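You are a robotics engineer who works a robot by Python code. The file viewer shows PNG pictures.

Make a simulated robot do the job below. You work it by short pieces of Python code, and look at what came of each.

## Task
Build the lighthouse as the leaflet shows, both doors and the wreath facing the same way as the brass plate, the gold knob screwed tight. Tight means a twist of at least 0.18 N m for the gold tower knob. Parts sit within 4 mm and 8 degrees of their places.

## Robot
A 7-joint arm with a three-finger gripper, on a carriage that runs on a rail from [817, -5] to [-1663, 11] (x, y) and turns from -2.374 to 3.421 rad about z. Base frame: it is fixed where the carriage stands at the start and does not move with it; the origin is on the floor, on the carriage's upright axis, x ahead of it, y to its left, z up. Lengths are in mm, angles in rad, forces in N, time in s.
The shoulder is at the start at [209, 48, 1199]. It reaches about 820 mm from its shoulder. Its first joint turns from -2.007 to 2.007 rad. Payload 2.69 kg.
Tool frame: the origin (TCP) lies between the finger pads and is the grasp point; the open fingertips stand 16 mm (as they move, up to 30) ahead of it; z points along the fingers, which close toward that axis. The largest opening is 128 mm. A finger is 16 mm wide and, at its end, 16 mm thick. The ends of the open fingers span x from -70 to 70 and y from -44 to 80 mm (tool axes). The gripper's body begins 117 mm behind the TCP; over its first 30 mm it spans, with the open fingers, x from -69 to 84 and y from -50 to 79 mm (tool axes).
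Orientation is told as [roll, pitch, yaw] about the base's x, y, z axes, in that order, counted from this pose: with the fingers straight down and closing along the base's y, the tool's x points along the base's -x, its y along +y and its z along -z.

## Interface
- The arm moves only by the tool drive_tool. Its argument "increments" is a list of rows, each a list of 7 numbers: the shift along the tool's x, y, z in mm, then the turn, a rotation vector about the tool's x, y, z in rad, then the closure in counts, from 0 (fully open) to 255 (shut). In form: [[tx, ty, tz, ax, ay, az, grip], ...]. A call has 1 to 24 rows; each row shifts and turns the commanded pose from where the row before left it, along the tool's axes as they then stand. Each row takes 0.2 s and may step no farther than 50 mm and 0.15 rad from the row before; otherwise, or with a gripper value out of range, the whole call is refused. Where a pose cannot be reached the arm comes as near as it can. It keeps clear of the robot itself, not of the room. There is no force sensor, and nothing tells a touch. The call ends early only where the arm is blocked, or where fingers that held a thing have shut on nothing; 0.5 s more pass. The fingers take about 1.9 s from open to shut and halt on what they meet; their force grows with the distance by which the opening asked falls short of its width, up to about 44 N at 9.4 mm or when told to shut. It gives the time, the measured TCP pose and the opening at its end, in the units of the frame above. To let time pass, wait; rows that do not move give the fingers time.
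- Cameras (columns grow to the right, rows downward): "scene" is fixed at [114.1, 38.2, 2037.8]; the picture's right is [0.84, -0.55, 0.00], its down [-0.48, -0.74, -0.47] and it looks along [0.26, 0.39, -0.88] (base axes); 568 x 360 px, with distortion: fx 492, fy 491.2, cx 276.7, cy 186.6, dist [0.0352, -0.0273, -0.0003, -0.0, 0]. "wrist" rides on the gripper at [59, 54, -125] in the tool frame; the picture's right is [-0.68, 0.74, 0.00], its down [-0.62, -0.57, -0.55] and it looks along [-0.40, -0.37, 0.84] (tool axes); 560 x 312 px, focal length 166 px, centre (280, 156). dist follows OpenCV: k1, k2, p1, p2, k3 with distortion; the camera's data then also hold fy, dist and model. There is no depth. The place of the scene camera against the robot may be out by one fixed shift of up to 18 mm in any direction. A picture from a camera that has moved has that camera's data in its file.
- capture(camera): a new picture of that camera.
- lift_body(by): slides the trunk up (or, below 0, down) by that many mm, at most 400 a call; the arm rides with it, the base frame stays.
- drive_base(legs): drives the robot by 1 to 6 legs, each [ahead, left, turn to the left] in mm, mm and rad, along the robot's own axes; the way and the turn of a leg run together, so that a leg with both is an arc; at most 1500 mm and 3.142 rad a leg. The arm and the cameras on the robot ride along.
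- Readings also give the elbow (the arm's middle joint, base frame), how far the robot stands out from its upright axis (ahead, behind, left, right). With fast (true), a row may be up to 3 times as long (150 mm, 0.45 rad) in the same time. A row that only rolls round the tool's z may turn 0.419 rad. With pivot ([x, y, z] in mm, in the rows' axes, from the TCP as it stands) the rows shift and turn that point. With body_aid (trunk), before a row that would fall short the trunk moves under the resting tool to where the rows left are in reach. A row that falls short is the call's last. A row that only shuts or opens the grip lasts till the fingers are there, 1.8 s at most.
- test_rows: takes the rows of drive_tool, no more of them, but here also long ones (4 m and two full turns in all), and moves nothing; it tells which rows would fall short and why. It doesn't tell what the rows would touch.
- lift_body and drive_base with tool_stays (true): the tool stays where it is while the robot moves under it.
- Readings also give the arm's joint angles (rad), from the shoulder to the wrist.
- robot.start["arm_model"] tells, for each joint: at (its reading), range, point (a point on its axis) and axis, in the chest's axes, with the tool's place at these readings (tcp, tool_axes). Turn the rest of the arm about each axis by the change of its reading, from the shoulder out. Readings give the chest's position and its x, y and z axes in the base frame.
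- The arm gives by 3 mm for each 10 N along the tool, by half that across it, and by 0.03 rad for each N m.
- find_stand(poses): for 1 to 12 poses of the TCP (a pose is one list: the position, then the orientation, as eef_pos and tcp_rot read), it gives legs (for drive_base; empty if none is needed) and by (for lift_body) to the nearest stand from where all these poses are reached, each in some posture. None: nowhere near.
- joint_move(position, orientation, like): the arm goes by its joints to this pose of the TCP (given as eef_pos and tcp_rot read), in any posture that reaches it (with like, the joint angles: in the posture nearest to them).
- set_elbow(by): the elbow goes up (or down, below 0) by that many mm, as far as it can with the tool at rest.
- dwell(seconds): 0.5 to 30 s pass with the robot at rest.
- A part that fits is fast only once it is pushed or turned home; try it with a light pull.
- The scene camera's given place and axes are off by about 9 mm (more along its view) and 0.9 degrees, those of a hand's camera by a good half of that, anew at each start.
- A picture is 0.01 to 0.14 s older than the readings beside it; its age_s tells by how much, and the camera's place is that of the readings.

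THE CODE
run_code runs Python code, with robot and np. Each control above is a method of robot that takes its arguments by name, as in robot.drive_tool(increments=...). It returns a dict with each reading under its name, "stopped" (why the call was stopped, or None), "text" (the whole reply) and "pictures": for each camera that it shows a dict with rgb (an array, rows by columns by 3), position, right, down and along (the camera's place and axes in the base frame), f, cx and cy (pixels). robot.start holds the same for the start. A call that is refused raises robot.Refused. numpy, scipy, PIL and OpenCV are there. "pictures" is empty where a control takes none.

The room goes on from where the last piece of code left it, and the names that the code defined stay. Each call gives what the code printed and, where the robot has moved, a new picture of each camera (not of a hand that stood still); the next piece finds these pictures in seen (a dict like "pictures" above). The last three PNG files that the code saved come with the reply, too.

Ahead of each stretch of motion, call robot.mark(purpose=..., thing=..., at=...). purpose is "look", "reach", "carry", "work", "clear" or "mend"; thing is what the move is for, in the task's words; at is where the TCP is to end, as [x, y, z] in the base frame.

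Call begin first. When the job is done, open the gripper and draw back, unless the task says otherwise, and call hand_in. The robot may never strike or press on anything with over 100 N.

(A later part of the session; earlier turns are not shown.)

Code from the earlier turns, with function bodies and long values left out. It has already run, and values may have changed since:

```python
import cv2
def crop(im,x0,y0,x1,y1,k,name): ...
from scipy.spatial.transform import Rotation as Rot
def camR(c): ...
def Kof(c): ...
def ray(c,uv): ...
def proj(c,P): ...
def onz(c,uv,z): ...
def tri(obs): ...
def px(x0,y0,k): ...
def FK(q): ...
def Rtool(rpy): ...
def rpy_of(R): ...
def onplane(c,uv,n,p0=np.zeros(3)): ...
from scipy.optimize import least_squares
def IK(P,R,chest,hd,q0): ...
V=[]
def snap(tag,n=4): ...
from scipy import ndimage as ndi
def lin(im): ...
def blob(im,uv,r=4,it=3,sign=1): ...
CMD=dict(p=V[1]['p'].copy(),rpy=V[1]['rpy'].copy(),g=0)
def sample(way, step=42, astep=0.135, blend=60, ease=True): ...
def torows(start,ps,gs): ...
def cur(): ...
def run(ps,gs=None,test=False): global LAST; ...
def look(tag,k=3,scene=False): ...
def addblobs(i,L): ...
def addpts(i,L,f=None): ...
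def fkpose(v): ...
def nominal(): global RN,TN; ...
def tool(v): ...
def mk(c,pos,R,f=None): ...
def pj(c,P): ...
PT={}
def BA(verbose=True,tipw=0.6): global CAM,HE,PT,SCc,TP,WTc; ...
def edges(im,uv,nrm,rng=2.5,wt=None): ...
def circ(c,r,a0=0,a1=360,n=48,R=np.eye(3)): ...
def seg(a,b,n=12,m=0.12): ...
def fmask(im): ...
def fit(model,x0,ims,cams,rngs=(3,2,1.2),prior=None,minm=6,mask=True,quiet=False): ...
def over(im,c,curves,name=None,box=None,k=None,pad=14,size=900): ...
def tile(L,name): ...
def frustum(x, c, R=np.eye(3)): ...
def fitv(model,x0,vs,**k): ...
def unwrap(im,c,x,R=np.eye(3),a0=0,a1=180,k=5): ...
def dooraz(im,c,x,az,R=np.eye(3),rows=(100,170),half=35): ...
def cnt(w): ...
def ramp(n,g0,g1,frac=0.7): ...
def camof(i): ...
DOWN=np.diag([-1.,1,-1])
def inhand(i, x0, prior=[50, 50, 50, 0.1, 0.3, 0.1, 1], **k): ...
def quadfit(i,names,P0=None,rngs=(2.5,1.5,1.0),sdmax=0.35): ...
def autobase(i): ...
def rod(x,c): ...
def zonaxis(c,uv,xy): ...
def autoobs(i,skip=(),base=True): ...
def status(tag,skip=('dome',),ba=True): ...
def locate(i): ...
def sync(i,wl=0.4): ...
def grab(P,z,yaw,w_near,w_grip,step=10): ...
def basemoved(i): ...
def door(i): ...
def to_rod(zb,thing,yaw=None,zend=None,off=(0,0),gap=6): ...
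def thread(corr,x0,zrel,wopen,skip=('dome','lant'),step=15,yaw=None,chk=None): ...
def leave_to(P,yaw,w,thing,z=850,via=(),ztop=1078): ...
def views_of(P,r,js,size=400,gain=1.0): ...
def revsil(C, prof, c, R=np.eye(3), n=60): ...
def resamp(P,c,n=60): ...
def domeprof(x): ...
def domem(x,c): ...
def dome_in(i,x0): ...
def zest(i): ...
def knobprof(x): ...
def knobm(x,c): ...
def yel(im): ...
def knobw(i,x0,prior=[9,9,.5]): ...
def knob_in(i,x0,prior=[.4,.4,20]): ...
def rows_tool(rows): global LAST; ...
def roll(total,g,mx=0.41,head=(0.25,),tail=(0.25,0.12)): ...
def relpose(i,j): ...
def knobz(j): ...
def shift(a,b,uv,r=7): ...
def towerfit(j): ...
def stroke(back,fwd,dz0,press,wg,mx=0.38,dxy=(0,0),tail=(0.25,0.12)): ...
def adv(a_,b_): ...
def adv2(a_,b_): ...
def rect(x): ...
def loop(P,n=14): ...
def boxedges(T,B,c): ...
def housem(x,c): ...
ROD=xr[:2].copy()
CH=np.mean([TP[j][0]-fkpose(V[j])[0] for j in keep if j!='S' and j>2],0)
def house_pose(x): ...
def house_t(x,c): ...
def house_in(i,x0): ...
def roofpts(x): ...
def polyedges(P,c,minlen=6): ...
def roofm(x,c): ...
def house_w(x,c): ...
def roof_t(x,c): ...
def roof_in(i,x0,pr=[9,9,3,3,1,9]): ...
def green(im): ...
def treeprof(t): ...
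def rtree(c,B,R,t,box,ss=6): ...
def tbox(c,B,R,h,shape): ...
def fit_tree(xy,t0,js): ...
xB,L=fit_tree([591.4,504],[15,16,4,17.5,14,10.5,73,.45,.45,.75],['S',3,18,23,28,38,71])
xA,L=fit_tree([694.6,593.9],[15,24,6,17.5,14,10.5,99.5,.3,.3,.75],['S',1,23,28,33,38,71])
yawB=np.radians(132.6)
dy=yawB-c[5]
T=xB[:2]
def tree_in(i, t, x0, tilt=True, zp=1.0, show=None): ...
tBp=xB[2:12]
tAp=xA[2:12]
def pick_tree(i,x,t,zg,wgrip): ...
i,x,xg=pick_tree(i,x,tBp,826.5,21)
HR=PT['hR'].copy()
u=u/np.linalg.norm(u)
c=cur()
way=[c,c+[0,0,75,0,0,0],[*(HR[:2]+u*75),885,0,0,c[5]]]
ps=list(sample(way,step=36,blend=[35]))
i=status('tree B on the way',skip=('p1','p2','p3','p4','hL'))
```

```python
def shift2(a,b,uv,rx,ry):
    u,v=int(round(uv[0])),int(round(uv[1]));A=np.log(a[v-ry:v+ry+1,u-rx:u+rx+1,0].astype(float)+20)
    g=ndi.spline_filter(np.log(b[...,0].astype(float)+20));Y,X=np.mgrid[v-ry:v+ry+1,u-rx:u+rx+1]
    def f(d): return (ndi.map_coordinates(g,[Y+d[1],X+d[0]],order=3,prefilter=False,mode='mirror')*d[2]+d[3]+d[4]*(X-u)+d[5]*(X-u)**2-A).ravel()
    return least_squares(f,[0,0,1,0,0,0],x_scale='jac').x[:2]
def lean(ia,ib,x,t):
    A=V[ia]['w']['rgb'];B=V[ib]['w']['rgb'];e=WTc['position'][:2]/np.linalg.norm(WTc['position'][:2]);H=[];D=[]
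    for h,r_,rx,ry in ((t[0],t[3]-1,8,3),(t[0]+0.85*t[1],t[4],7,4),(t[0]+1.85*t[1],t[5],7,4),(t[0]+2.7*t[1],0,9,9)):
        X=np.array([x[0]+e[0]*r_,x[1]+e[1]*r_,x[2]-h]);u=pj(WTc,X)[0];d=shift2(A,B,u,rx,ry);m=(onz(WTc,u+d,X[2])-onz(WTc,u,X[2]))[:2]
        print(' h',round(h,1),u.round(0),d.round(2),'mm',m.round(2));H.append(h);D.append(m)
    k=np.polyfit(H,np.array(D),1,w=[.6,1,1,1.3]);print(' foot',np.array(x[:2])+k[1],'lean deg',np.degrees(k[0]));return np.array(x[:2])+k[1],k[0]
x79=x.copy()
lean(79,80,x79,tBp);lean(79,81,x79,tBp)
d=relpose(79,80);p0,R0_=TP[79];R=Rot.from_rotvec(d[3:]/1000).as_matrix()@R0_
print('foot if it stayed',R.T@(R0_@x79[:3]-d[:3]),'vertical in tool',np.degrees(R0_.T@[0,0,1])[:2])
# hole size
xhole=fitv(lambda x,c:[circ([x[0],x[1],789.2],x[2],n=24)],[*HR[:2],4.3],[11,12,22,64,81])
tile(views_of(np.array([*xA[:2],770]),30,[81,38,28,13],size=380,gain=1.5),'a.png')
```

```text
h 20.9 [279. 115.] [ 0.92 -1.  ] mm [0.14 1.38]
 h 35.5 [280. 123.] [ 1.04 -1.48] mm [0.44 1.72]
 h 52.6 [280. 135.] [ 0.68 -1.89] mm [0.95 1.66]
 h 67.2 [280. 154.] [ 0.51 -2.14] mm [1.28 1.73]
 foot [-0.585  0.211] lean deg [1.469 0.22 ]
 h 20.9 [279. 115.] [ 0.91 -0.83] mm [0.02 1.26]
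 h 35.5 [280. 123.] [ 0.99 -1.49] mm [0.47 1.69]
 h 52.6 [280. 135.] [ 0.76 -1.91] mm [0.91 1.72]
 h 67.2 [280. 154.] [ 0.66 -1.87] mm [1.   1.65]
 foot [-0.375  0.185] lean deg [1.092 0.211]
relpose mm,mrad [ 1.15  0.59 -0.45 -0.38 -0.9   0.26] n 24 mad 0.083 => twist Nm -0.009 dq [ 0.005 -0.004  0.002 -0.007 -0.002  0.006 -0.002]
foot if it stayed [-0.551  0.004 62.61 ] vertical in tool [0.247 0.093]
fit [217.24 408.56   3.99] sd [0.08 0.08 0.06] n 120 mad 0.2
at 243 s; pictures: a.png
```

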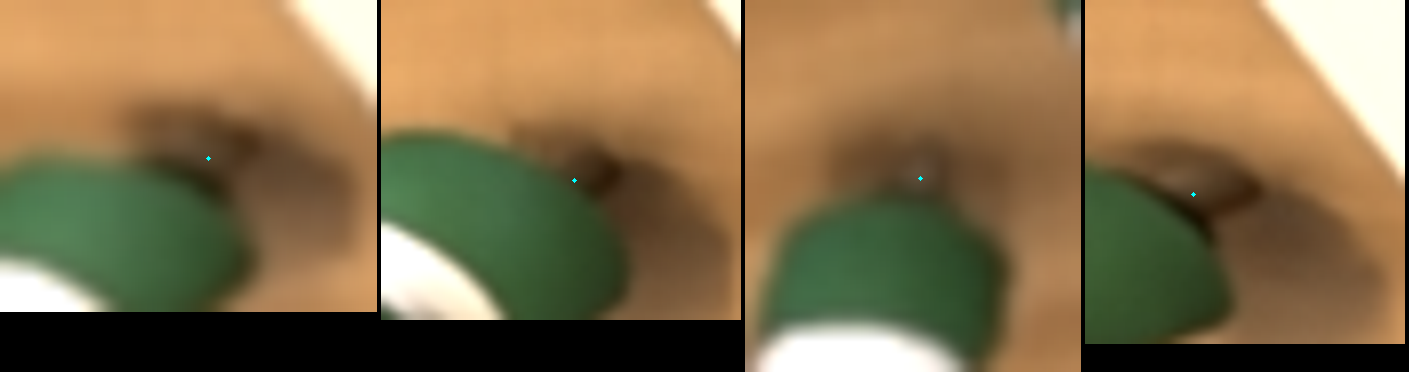

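```python
L=[]
for j in (1,8,67):
    p,R=TP[j];L.append(over(V[j]['sc']*1.4,SCc,[p+circ([0,0,z],50,n=37)@R.T for z in (-117,-165)],size=540,pad=10))
tile(L,'a.png')
```

```text
at 243 s; pictures: a.png
```

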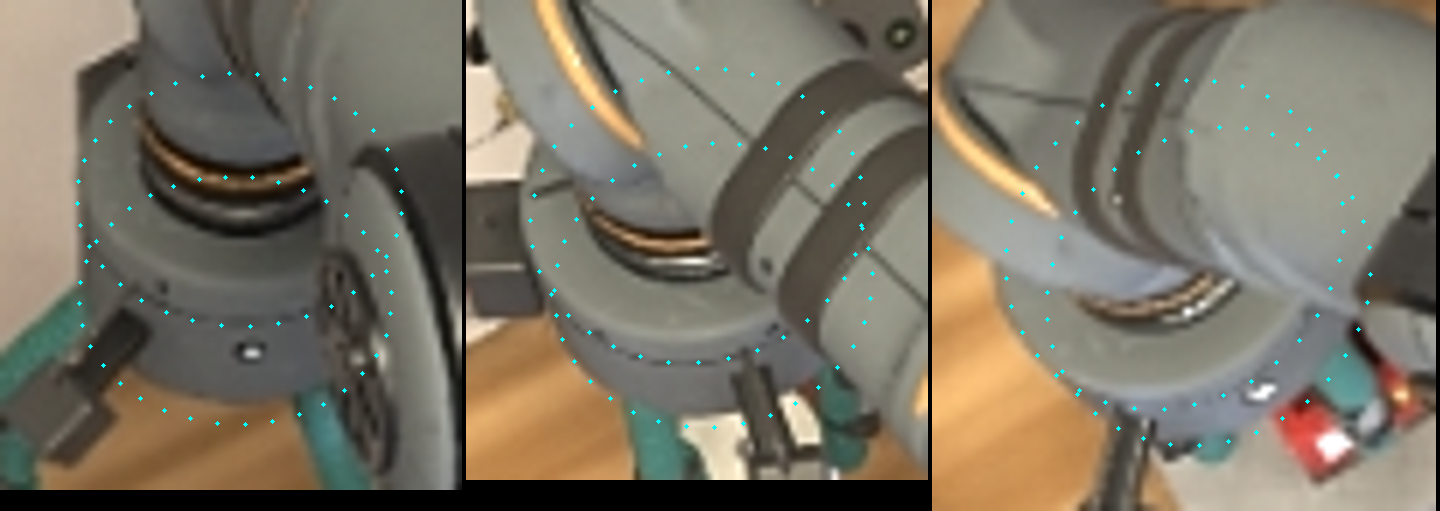

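```python
FB=np.array([-0.6,0.08,62.8]);HR=np.array([217.2,408.55,789.2])
yawB=np.radians(243);al=np.radians(2.6)
Rb=Rot.from_rotvec(al*np.cross([0,0,1],[*u,0])).as_matrix()@Rtool([0,0,yawB]);e=rpy_of(Rb);e[2]+=2*np.pi
print('top leans',-Rb[:,2],'tower in tool az',np.degrees(np.arctan2(*(Rb.T@[-u[0],-u[1],0])[1::-1])))
T=HR+[0,0,6]-Rb@FB;print(T,e)
c=cur();way=[c,[*(T[:2]+u*30),T[2]+22,e[0],e[1],e[2]-0.1],[*T[:2],T[2]+14,*e],[*T,*e]]
ps=list(sample(way,step=12,astep=0.148,blend=[10,8]));print(len(ps));run(ps,test=True)
```

```text
top leans [ 0.043 -0.013  0.999] tower in tool az -99.72635295757225
[220.121 408.275 857.934] [-0.045 -0.008  4.241]
18
18 every row is in reach
at 243 s; pictures: scene, wrist
```

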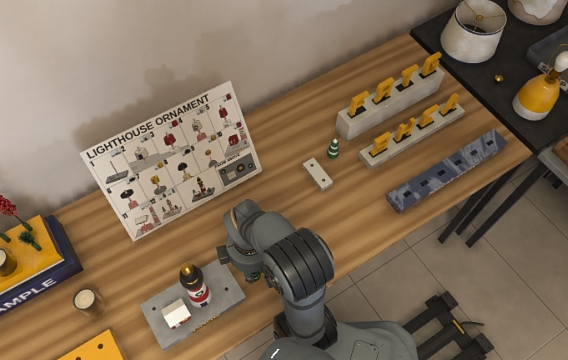

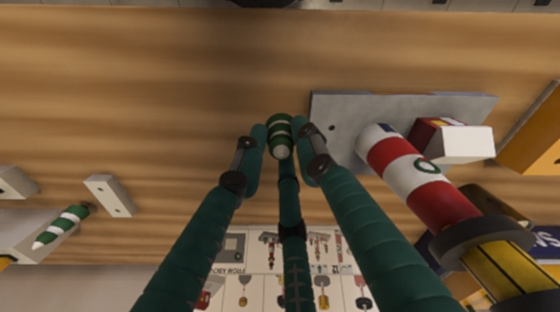

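```python
run(ps)
i=status('tree B over hole',skip=('p1','p2','p3','p4','hL','hR','b1','b4'))
def baseedge_locate(i,use):
    # refine this view's pose against the plate's top edges
    p0,R0_=tool(V[i]);pf,Rf=fkpose(V[i]);p0=0.45*p0+0.35*(pf+CH)+0.2*V[i]['p'];R0_=Rot.from_matrix([R0_,Rf,V[i]['R']]).mean().as_matrix()
    cs=[seg(PT[a_],PT[b_],60,0.03) for a_,b_ in use]
    def pose(d): return p0+d[:3],Rot.from_rotvec(d[3:]/1000).as_matrix()@R0_
    def m(d,c):
        p,R=pose(d);return [(cu-p)@R for cu in cs]
    d=fit(m,np.zeros(6),[V[i]['w']['rgb']],[WTc],rngs=(1.6,1.2,1),prior=[.3,.3,.2,.4,.4,.7])
    p,R=pose(d);TP[i]=(p,R);c=mk(WTc,p+R@WTc['position'],R@np.array([WTc['right'],WTc['down'],WTc['along']]).T);c['rgb']=V[i]['w']['rgb'];CAM[i]=c
    print('edge-located',p,rpy_of(R));return [cu[::3] for cu in cs]
print('foot by corners',TP[i][0]+TP[i][1]@FB,'fk',fkpose(V[i])[0]+CH+fkpose(V[i])[1]@FB)
cs=baseedge_locate(i,[('b2','b3'),('b3','b4'),('b1','b2')]);foot=TP[i][0]+TP[i][1]@FB;print('foot',foot,'hole',HR)
lean(79,i,x79,tBp)
_=over(CAM[i]['rgb']*1.2,CAM[i],cs+[circ(HR,4.2,n=12)],'b.png',size=1200,pad=8)
```

```text
view 82 tree B over hole [219.8 407.9 859.8] [-0.043 -0.007 -2.04 ] grip 28.6 q [-0.96   0.059  0.161  2.461 -0.073  0.571 -2.51 ] t 247.2
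   read-cmd [-0.321 -0.375  1.866] [0.002 0.001 0.002] chest [349.8, -3.2, 1045.9]
{}
82 {'b2': [0.1, 0.7], 'b3': [0.1, 0.4]}
located [220.017 407.583 859.333] [-0.043 -0.009 -2.04 ] corr [ 0.4  0.2 -0.1  0.1 -0.1 -0.5] n 2 rms 0.36 fk [219.517 407.482 858.95 ] cmd [220.121 408.275 857.934]
foot by corners [217.123 407.734 796.597] fk [216.662 407.76  796.212]
fit [ 0.42 -0.11  0.08 -0.06 -0.01 -0.3 ] sd [0.07 0.09 0.17 0.41 0.39 0.57] n 145 mad 0.1
edge-located [220.056 407.391 859.429] [-0.043 -0.008 -2.04 ]
foot [217.203 407.615 796.691] hole [217.2  408.55 789.2 ]
 h 20.9 [279. 115.] [-0.35 -0.92] mm [0.94 0.39]
 h 35.5 [280. 123.] [ 0.98 -1.44] mm [0.44 1.66]
 h 52.6 [280. 135.] [ 0.89 -1.81] mm [0.76 1.74]
 h 67.2 [280. 154.] [ 1.   -1.52] mm [0.55 1.62]
 foot [ 0.585 -0.39 ] lean deg [-0.135  0.744]
b.png [186, 54, 331, 224] 7
at 247 s; pictures: scene, wrist, a.png, b.png
```

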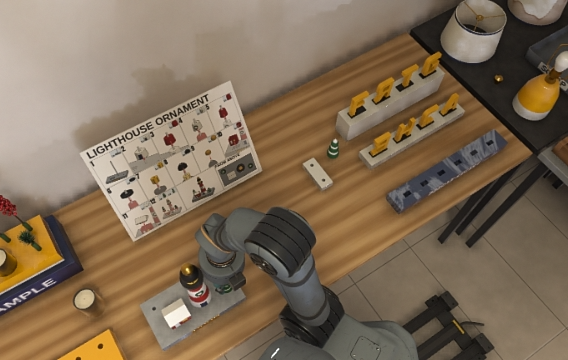

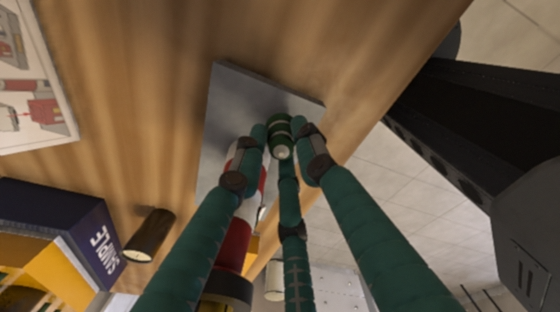

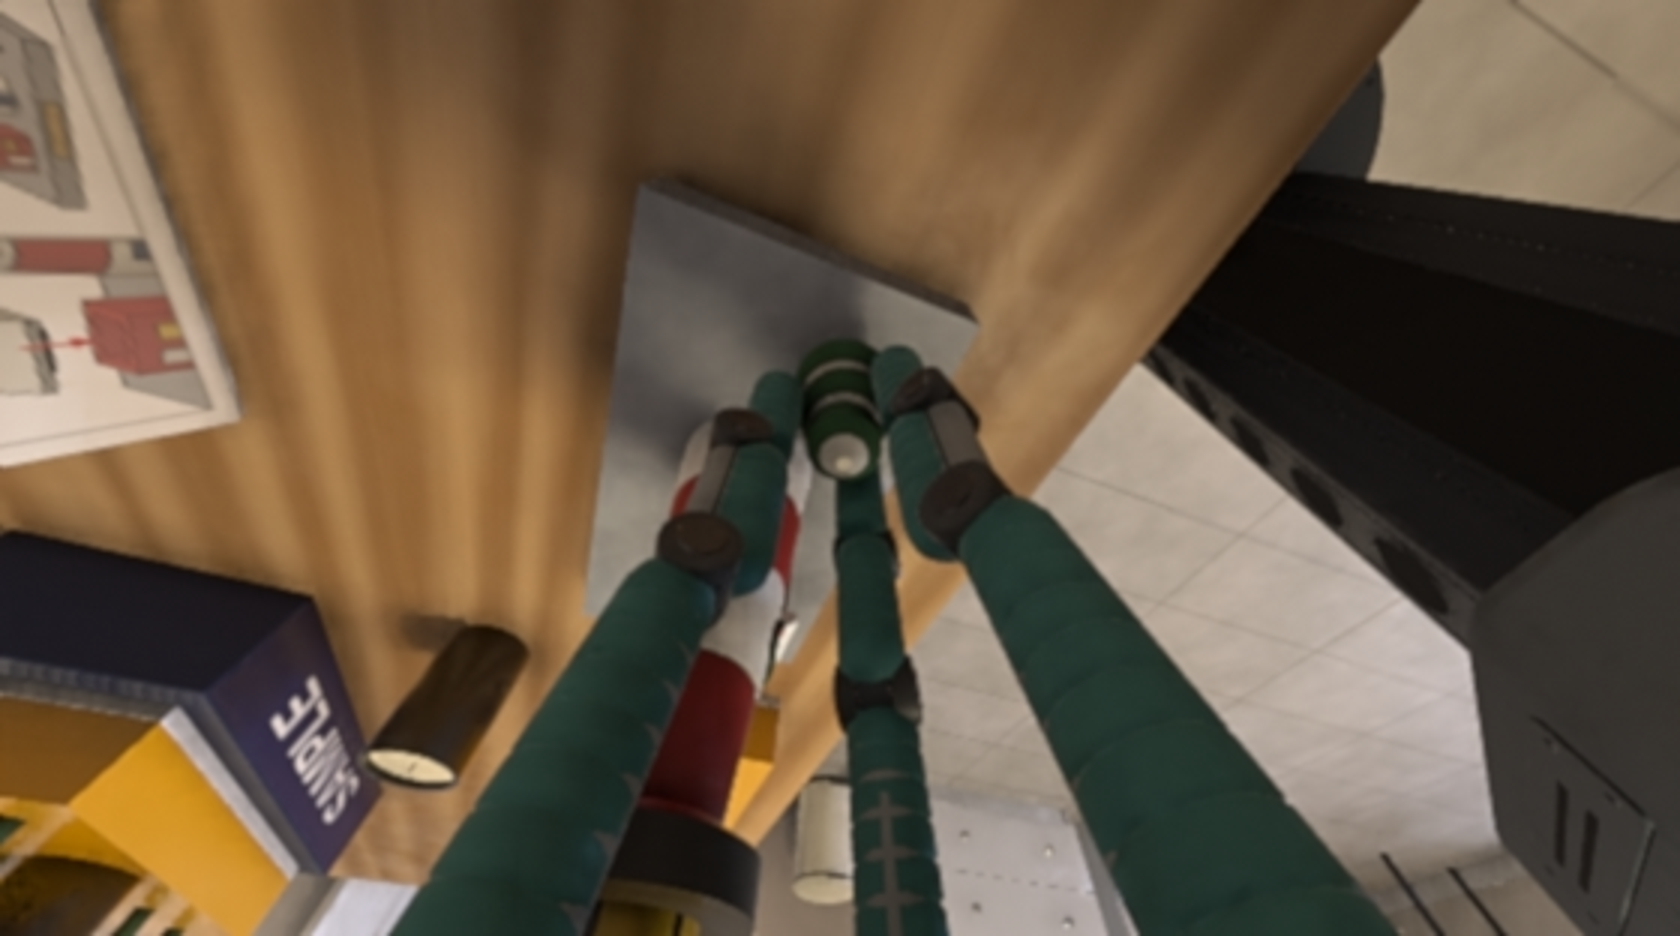

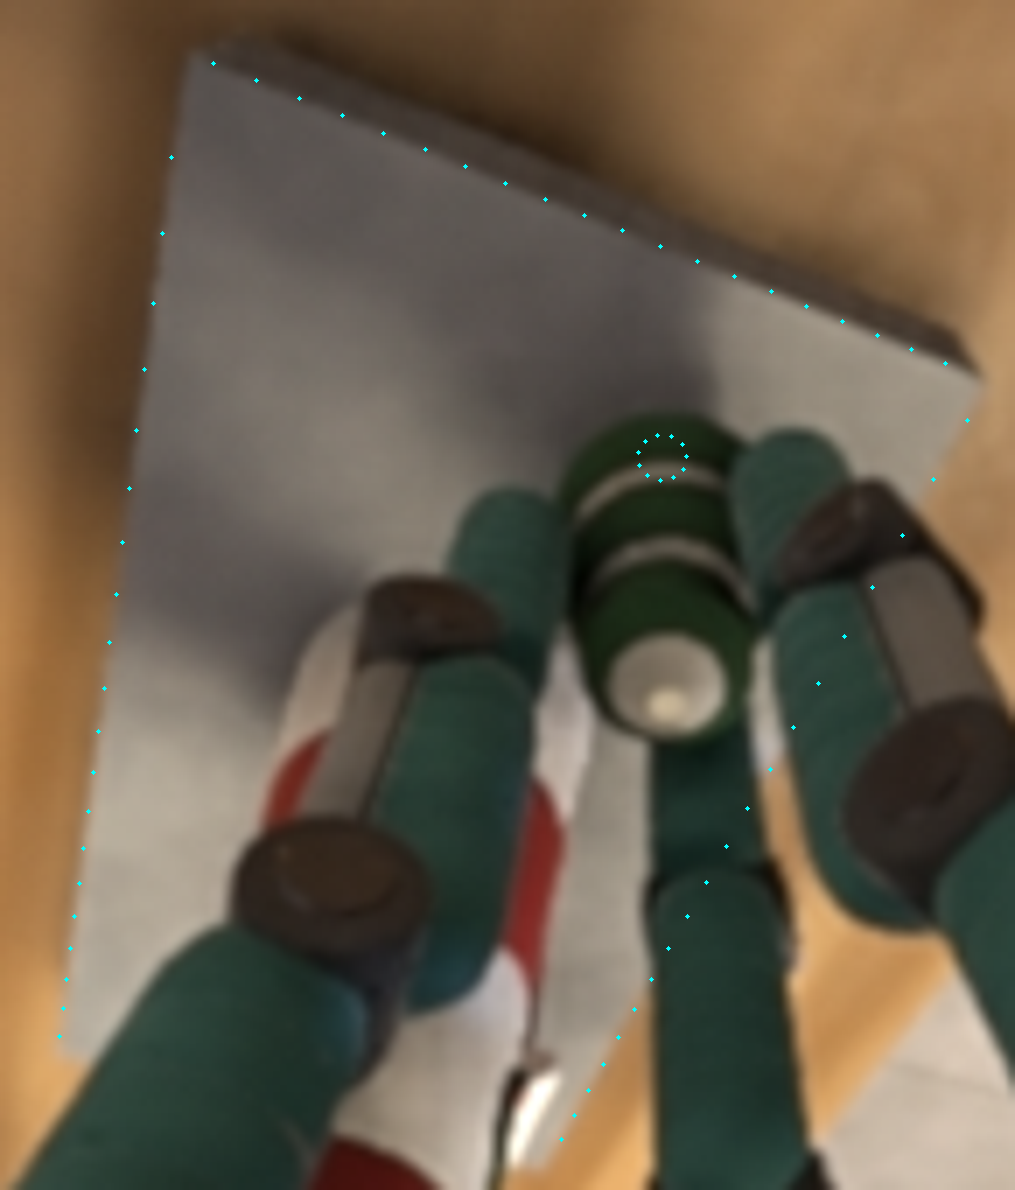

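```python
import inspect
from PIL import Image
i=82
Image.fromarray(cv2.resize(np.clip(V[i]['w']['rgb']*1.2,0,255).astype(np.uint8),None,fx=2.5,fy=2.5,interpolation=cv2.INTER_CUBIC)).save('a.png')
print(type(V[i]['sc']), zest(i), TP[i])
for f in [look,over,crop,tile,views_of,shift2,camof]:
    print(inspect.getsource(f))
print(tBp,tAp,FB,HR)
print({k:v for k,v in PT.items()})
```

```text
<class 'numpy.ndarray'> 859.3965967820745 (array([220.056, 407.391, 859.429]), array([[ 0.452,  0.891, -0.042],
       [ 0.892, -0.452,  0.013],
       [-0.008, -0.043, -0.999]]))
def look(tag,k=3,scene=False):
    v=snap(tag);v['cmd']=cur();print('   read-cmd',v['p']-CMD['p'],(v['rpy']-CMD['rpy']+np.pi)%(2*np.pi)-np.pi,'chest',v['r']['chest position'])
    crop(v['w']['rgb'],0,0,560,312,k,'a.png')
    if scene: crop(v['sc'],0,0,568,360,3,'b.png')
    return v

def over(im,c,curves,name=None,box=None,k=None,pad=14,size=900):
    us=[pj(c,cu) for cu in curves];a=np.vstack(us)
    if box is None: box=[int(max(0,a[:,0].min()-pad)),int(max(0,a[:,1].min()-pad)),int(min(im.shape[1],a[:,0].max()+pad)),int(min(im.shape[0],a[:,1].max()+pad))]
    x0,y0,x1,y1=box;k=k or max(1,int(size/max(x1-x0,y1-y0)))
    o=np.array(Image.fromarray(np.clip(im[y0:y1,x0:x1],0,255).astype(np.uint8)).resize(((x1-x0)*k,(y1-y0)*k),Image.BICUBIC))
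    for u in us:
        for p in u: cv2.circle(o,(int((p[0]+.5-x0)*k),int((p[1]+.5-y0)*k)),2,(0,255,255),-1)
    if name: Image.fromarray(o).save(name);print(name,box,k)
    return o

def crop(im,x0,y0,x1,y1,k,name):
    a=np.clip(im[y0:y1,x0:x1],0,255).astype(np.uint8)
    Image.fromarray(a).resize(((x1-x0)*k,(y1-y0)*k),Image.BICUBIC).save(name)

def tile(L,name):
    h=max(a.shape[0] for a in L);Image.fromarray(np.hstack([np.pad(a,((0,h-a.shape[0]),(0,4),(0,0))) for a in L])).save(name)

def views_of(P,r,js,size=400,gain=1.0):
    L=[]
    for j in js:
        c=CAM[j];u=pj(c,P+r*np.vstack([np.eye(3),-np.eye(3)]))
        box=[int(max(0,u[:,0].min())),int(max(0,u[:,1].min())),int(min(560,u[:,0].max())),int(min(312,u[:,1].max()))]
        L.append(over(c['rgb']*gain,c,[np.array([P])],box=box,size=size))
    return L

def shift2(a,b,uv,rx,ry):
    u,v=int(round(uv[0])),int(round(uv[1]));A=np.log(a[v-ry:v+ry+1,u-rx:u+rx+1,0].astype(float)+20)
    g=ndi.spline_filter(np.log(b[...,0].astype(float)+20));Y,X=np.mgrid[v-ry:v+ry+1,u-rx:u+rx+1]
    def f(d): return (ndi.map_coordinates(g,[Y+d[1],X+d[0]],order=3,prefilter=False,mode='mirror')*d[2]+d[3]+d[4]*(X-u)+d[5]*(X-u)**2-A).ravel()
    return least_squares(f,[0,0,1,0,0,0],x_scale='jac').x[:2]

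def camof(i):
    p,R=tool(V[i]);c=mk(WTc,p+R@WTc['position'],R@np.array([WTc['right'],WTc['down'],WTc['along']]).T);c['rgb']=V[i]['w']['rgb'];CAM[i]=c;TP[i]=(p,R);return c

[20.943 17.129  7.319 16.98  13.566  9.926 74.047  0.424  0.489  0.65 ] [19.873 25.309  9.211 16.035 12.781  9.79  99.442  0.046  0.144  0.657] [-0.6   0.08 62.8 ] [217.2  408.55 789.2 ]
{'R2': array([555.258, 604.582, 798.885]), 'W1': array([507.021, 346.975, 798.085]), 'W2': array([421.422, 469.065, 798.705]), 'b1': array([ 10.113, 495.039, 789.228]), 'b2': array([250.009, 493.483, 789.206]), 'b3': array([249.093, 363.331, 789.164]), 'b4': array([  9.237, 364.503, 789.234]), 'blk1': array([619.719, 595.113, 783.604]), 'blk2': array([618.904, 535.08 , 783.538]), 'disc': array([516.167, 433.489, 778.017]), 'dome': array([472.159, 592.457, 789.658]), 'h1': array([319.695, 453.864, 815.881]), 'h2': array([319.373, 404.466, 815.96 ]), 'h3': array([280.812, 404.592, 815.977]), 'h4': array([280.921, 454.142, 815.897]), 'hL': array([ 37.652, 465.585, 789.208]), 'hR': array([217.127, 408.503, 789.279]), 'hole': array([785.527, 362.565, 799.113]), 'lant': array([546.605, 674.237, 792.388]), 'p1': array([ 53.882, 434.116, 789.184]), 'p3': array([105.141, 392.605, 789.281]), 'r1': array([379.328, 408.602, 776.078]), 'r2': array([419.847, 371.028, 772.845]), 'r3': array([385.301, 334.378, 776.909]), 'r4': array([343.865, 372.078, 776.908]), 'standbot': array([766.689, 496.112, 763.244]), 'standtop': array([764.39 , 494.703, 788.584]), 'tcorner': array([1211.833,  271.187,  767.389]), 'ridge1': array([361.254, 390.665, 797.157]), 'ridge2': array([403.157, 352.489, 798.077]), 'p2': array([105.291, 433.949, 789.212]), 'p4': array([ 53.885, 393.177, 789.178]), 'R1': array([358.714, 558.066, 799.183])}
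at 247 s; pictures: a.png
```

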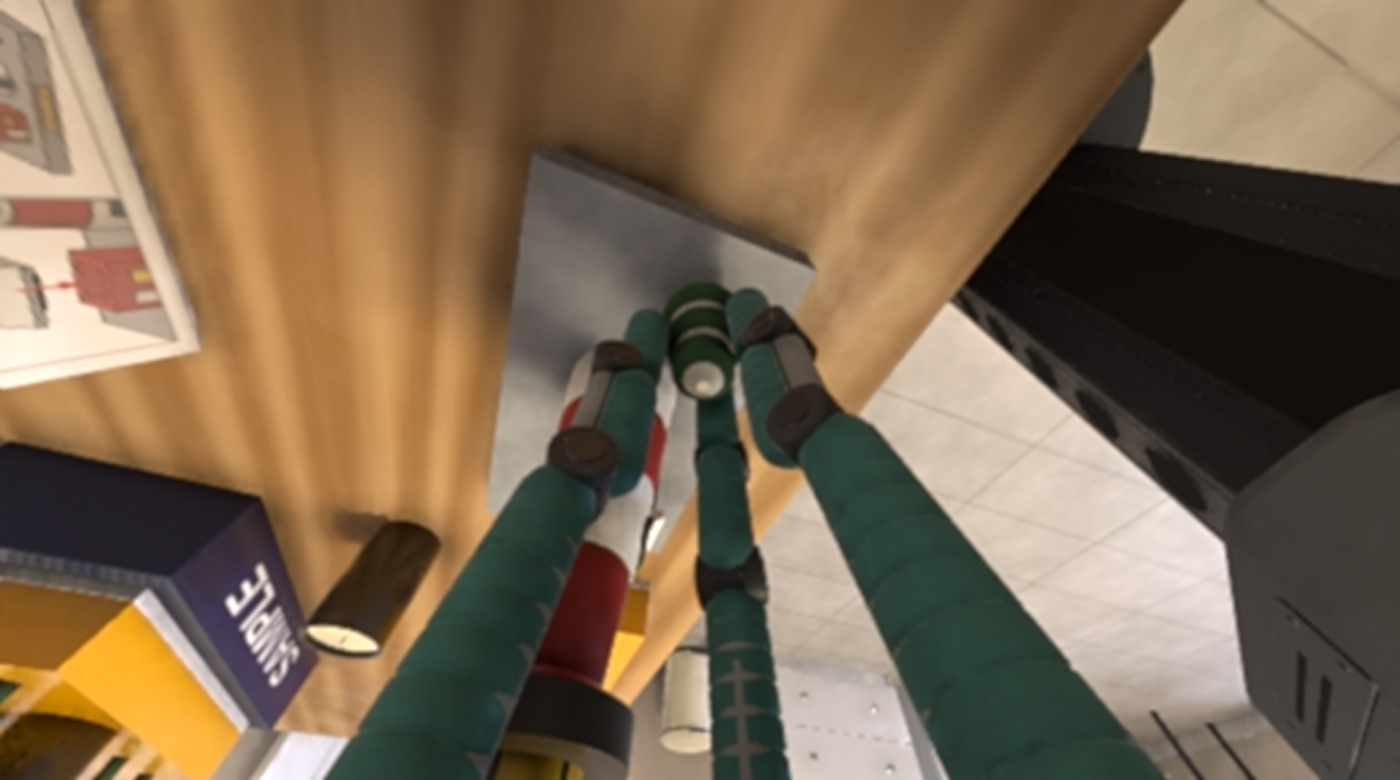

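```python
robot.mark(purpose='carry',thing='short tree',at=[220,409,832])
c=cur()
ps=[c+[0,0.9,-3,0,0,0],c+[0,0.9,-6,0,0,0],c+[0,0.9,-8,0,0,0],c+[0,0.9,-10,0,0,0],c+[0,0.9,-11.5,0,0,0]]
run(ps)
i=status('short tree entering',ba=False)
print('zest',zest(i))
baseedge_locate(i,[('b2','b3'),('b1','b2')])
d=relpose(82,i)
print('foot',TP[i][0]+TP[i][1]@FB, 'by rel',TP[82][0]+d[:3]+Rot.from_rotvec(d[3:]/1000).as_matrix()@TP[82][1]@FB)
lean(82,i,FB,tBp)
```

```text
view 83 short tree entering [220.6 409.1 846.5] [-0.043 -0.007 -2.04 ] grip 28.6 q [-0.958  0.059  0.208  2.473 -0.047  0.504 -2.503] t 248.4
   read-cmd [ 0.479 -0.075  0.066] [0.002 0.001 0.002] chest [349.7, -3.0, 1045.9]
zest 846.2508500861732
fit [-0.12  0.25  0.03 -0.02 -0.01 -0.45] sd [0.07 0.11 0.21 0.4  0.4  0.66] n 120 mad 0.1
edge-located [219.622 409.867 846.254] [-0.043 -0.007 -2.041]
relpose mm,mrad [ 3.84 -2.05 -1.51  2.06  2.21  4.54] n 15 mad 1.029 => twist Nm -0.151 dq [ 0.002  0.     0.047  0.012  0.026 -0.067  0.007]
foot [216.833 410.091 783.514] by rel [220.899 405.678 795.189]
 h 20.9 [281. 115.] [ 0.02 -0.21] mm [0.15 0.17]
 h 35.5 [281. 123.] [ 0.01 -0.  ] mm [-0.  0.]
 h 52.6 [281. 134.] [-0.04 -0.01] mm [ 0.03 -0.02]
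 h 67.2 [282. 153.] [-0.03  0.01] mm [ 0.01 -0.03]
 foot [-0.503  0.215] lean deg [-0.081 -0.15 ]
at 248 s; pictures: scene, wrist, a.png
```

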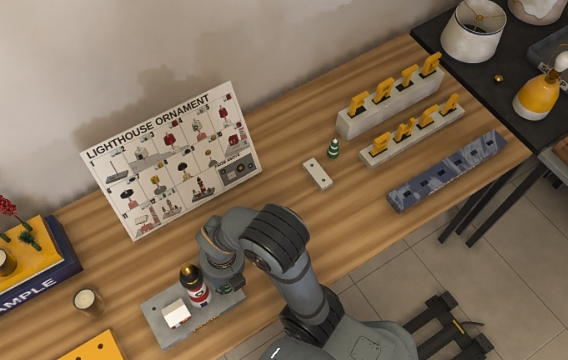

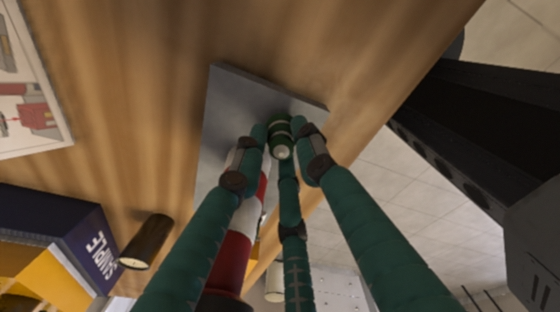

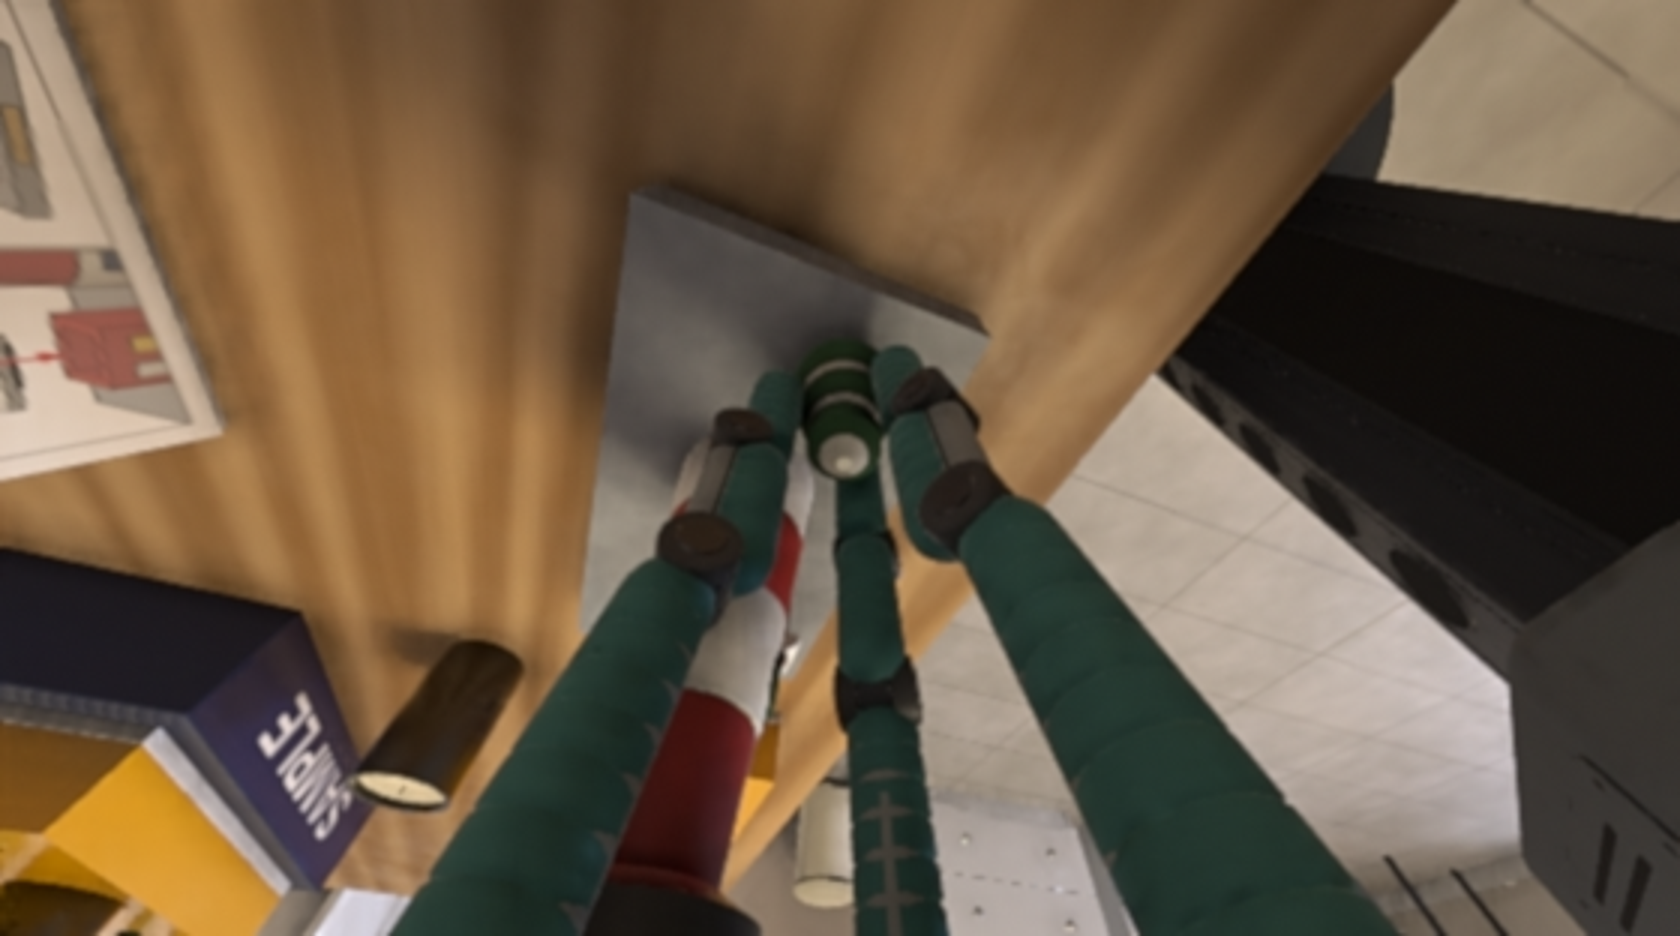

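```python
robot.mark(purpose='work',thing='short tree',at=[220,409,834])
c=cur()
ps=[c+[0,-0.2,-3,0,0,0],c+[0,-0.4,-6,0,0,0],c+[0,-0.5,-9,0,0,0],c+[0,-0.5,-11.5,0,0,0]]
run(ps)
i=status('short tree deeper',ba=False)
print('zest',zest(i))
baseedge_locate(i,[('b2','b3'),('b1','b2')])
print('foot',TP[i][0]+TP[i][1]@FB)
lean(82,i,FB,tBp)
```

```text
view 84 short tree deeper [218.8 408.6 840.9] [-0.05   0.    -2.042] grip 28.6 q [-0.958  0.058  0.227  2.492 -0.024  0.449 -2.496] t 249.5
   read-cmd [-1.321 -0.075  5.966] [-0.005  0.008 -0.   ] chest [349.4, -3.3, 1046.2]
zest 840.0568116573431
fit [ 0.17  0.55  0.   -0.02 -0.08  0.19] sd [0.07 0.11 0.2  0.4  0.42 0.56] n 118 mad 0.09
edge-located [219.616 409.16  839.942] [-0.049  0.    -2.041]
foot [216.658 410.    777.215]
 h 20.9 [281. 115.] [ 0.45 -0.19] mm [-0.16  0.47]
 h 35.5 [281. 123.] [-0.04  0.05] mm [-0.01 -0.06]
 h 52.6 [281. 134.] [-0.04  0.22] mm [-0.13 -0.17]
 h 67.2 [282. 153.] [-0.05  0.31] mm [-0.2  -0.24]
 foot [-0.552  0.508] lean deg [-0.202 -0.602]
at 249 s; pictures: scene, wrist, a.png
```

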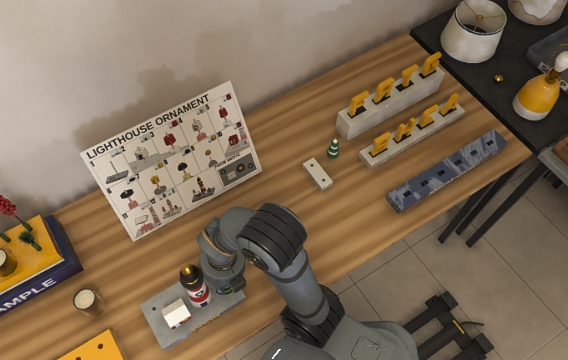

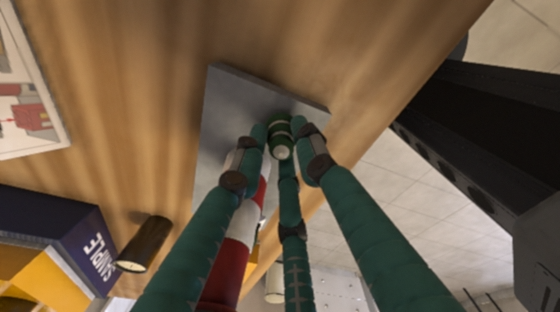

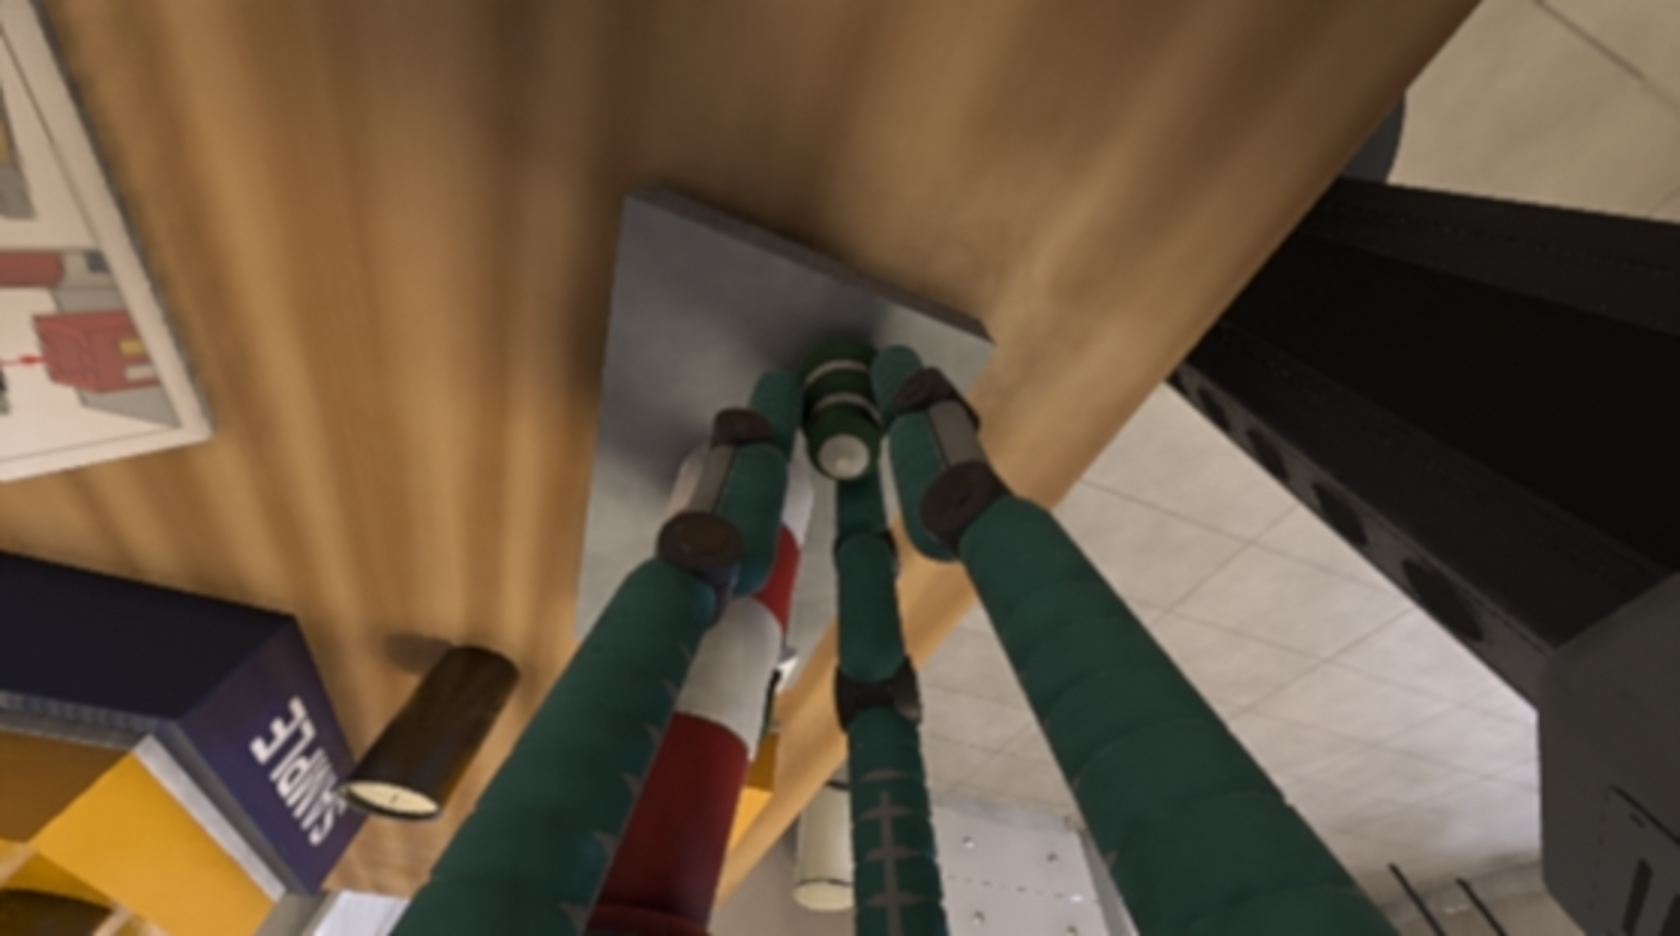

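```python
print(TP[83][1][:,2],TP[84][1][:,2], fkpose(V[83])[1][:,2], fkpose(V[84])[1][:,2])
print([ (k,V[k].get('tag')) for k in range(len(V))])
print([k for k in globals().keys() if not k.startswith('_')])
import os;print(os.getcwd(),os.listdir('.'))
```

```text
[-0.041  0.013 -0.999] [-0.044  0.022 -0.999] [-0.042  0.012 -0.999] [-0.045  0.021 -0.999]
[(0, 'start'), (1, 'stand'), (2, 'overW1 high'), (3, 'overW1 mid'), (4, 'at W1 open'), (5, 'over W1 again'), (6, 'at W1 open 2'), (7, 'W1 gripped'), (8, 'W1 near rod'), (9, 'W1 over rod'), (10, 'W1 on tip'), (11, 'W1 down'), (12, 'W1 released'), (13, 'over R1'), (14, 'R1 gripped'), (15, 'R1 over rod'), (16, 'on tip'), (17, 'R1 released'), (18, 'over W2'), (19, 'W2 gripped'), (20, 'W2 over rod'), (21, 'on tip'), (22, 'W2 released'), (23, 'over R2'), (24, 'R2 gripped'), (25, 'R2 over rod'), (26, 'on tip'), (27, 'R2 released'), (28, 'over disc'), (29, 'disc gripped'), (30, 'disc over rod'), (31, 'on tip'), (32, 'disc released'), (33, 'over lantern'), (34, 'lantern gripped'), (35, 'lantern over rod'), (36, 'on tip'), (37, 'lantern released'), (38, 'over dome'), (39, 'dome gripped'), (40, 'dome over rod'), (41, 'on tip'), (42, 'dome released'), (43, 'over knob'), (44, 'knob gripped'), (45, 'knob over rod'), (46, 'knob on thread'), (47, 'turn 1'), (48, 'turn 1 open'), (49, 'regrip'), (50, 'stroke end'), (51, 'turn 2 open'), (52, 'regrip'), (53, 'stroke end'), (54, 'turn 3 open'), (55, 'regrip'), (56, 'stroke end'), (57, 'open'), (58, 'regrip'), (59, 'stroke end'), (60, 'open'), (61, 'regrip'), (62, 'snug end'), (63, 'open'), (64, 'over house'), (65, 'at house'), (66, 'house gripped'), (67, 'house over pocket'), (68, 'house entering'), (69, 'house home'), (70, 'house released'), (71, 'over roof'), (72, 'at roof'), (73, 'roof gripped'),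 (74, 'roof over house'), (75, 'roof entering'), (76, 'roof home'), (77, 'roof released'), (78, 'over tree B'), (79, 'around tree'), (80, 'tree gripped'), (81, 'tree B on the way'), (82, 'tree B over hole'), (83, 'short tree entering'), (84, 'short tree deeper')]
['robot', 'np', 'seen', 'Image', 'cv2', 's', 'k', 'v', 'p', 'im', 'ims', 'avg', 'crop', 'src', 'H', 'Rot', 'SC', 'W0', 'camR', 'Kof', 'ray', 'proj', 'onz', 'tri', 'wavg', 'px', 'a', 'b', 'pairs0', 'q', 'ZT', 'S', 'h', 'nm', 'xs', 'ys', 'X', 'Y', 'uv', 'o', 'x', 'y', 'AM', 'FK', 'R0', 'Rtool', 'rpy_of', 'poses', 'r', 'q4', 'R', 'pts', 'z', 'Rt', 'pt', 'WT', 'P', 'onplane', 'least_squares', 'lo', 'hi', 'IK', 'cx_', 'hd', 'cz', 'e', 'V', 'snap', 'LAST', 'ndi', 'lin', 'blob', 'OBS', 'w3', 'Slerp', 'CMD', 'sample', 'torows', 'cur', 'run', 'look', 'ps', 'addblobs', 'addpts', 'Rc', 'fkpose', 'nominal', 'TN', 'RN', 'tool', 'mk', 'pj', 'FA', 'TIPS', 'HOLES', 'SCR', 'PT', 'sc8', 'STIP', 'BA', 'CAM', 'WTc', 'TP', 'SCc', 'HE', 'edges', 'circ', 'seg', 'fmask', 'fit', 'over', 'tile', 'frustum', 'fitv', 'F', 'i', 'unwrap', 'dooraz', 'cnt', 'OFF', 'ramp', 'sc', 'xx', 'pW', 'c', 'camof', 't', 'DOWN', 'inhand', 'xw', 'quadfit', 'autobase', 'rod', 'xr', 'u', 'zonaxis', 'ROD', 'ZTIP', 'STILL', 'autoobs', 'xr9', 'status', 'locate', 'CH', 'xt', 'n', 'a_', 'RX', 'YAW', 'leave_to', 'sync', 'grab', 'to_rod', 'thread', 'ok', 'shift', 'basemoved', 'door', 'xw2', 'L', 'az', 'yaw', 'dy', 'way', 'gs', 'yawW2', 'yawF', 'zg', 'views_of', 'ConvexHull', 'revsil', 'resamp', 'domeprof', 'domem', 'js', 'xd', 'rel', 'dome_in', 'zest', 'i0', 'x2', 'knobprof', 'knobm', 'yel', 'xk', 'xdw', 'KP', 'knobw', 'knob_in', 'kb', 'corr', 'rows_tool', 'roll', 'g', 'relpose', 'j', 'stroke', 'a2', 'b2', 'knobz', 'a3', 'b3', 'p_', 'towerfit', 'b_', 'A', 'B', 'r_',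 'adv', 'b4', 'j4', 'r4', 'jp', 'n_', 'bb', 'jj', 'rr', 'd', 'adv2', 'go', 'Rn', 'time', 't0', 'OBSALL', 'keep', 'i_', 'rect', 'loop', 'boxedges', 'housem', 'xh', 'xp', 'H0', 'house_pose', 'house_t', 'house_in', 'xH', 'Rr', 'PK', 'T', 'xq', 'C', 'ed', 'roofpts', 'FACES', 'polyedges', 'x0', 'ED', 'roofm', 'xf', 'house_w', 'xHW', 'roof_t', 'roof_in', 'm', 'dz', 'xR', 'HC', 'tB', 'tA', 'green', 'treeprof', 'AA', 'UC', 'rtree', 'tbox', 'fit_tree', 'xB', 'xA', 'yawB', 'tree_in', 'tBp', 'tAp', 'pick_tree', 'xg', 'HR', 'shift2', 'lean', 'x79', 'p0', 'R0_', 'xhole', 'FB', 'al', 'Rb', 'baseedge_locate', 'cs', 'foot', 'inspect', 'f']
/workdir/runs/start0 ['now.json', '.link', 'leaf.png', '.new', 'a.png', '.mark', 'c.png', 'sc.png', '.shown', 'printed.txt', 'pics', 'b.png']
at 249 s; pictures: none, as the robot has not moved
```

```python
ims=np.array([V[k]['sc'] for k in range(60,85)]).astype(float)
med=np.median(ims,0)
srcp=np.float32([[79.5,154],[229,80],[262,169],[133,241]]);dst=np.float32([[0,0],[1500,0],[1500,1060],[0,1060]])
Hh=cv2.getPerspectiveTransform(srcp,dst)
w=cv2.warpPerspective(V[0]['sc'].astype(np.float32),Hh,(1500,1060),flags=cv2.INTER_LANCZOS4)
Image.fromarray(np.clip(w,0,255).astype(np.uint8)).save('b.png')
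# leaflet plane points
bl=onz(SCc,[133,241],766);br=onz(SCc,[262,169],766);tl=onz(SCc,[79.5,154],1028);tr=onz(SCc,[229,80],1028)
print(bl,br,tl,tr)
LP=lambda a,b:(tl*(1-a)+tr*a)*(1-b)+(bl*(1-a)+br*a)*b
for k in sorted(CAM):
    c=CAM[k];P=LP(.6,.85)
    if (P-c['position'])@c['along']<20: continue
    u_=pj(c,np.array([LP(.6,.85),LP(.7,.85),LP(.6,.95)]))
    if 0<u_[0,0]<560 and 0<u_[0,1]<312: print(k,u_[0].round(0),np.linalg.norm(u_[1]-u_[0]).round(1),np.linalg.norm(u_[2]-u_[0]).round(1))
u_=pj(SCc,np.array([LP(.6,.85),LP(.7,.85),LP(.6,.95)]));print('sc',np.linalg.norm(u_[1]-u_[0]).round(1),np.linalg.norm(u_[2]-u_[0]).round(1))
```

```text
[ 72.26  672.836 766.   ] [494.662 672.594 766.   ] [  72.554  815.902 1028.   ] [ 490.705  817.657 1028.   ]
Traceback (most recent call last):
  File "code92", line 11, in <module>
    for k in sorted(CAM):
             ~~~~~~^^^^^
TypeError: '<' not supported between instances of 'int' and 'str'
at 249 s; pictures: b.png
```

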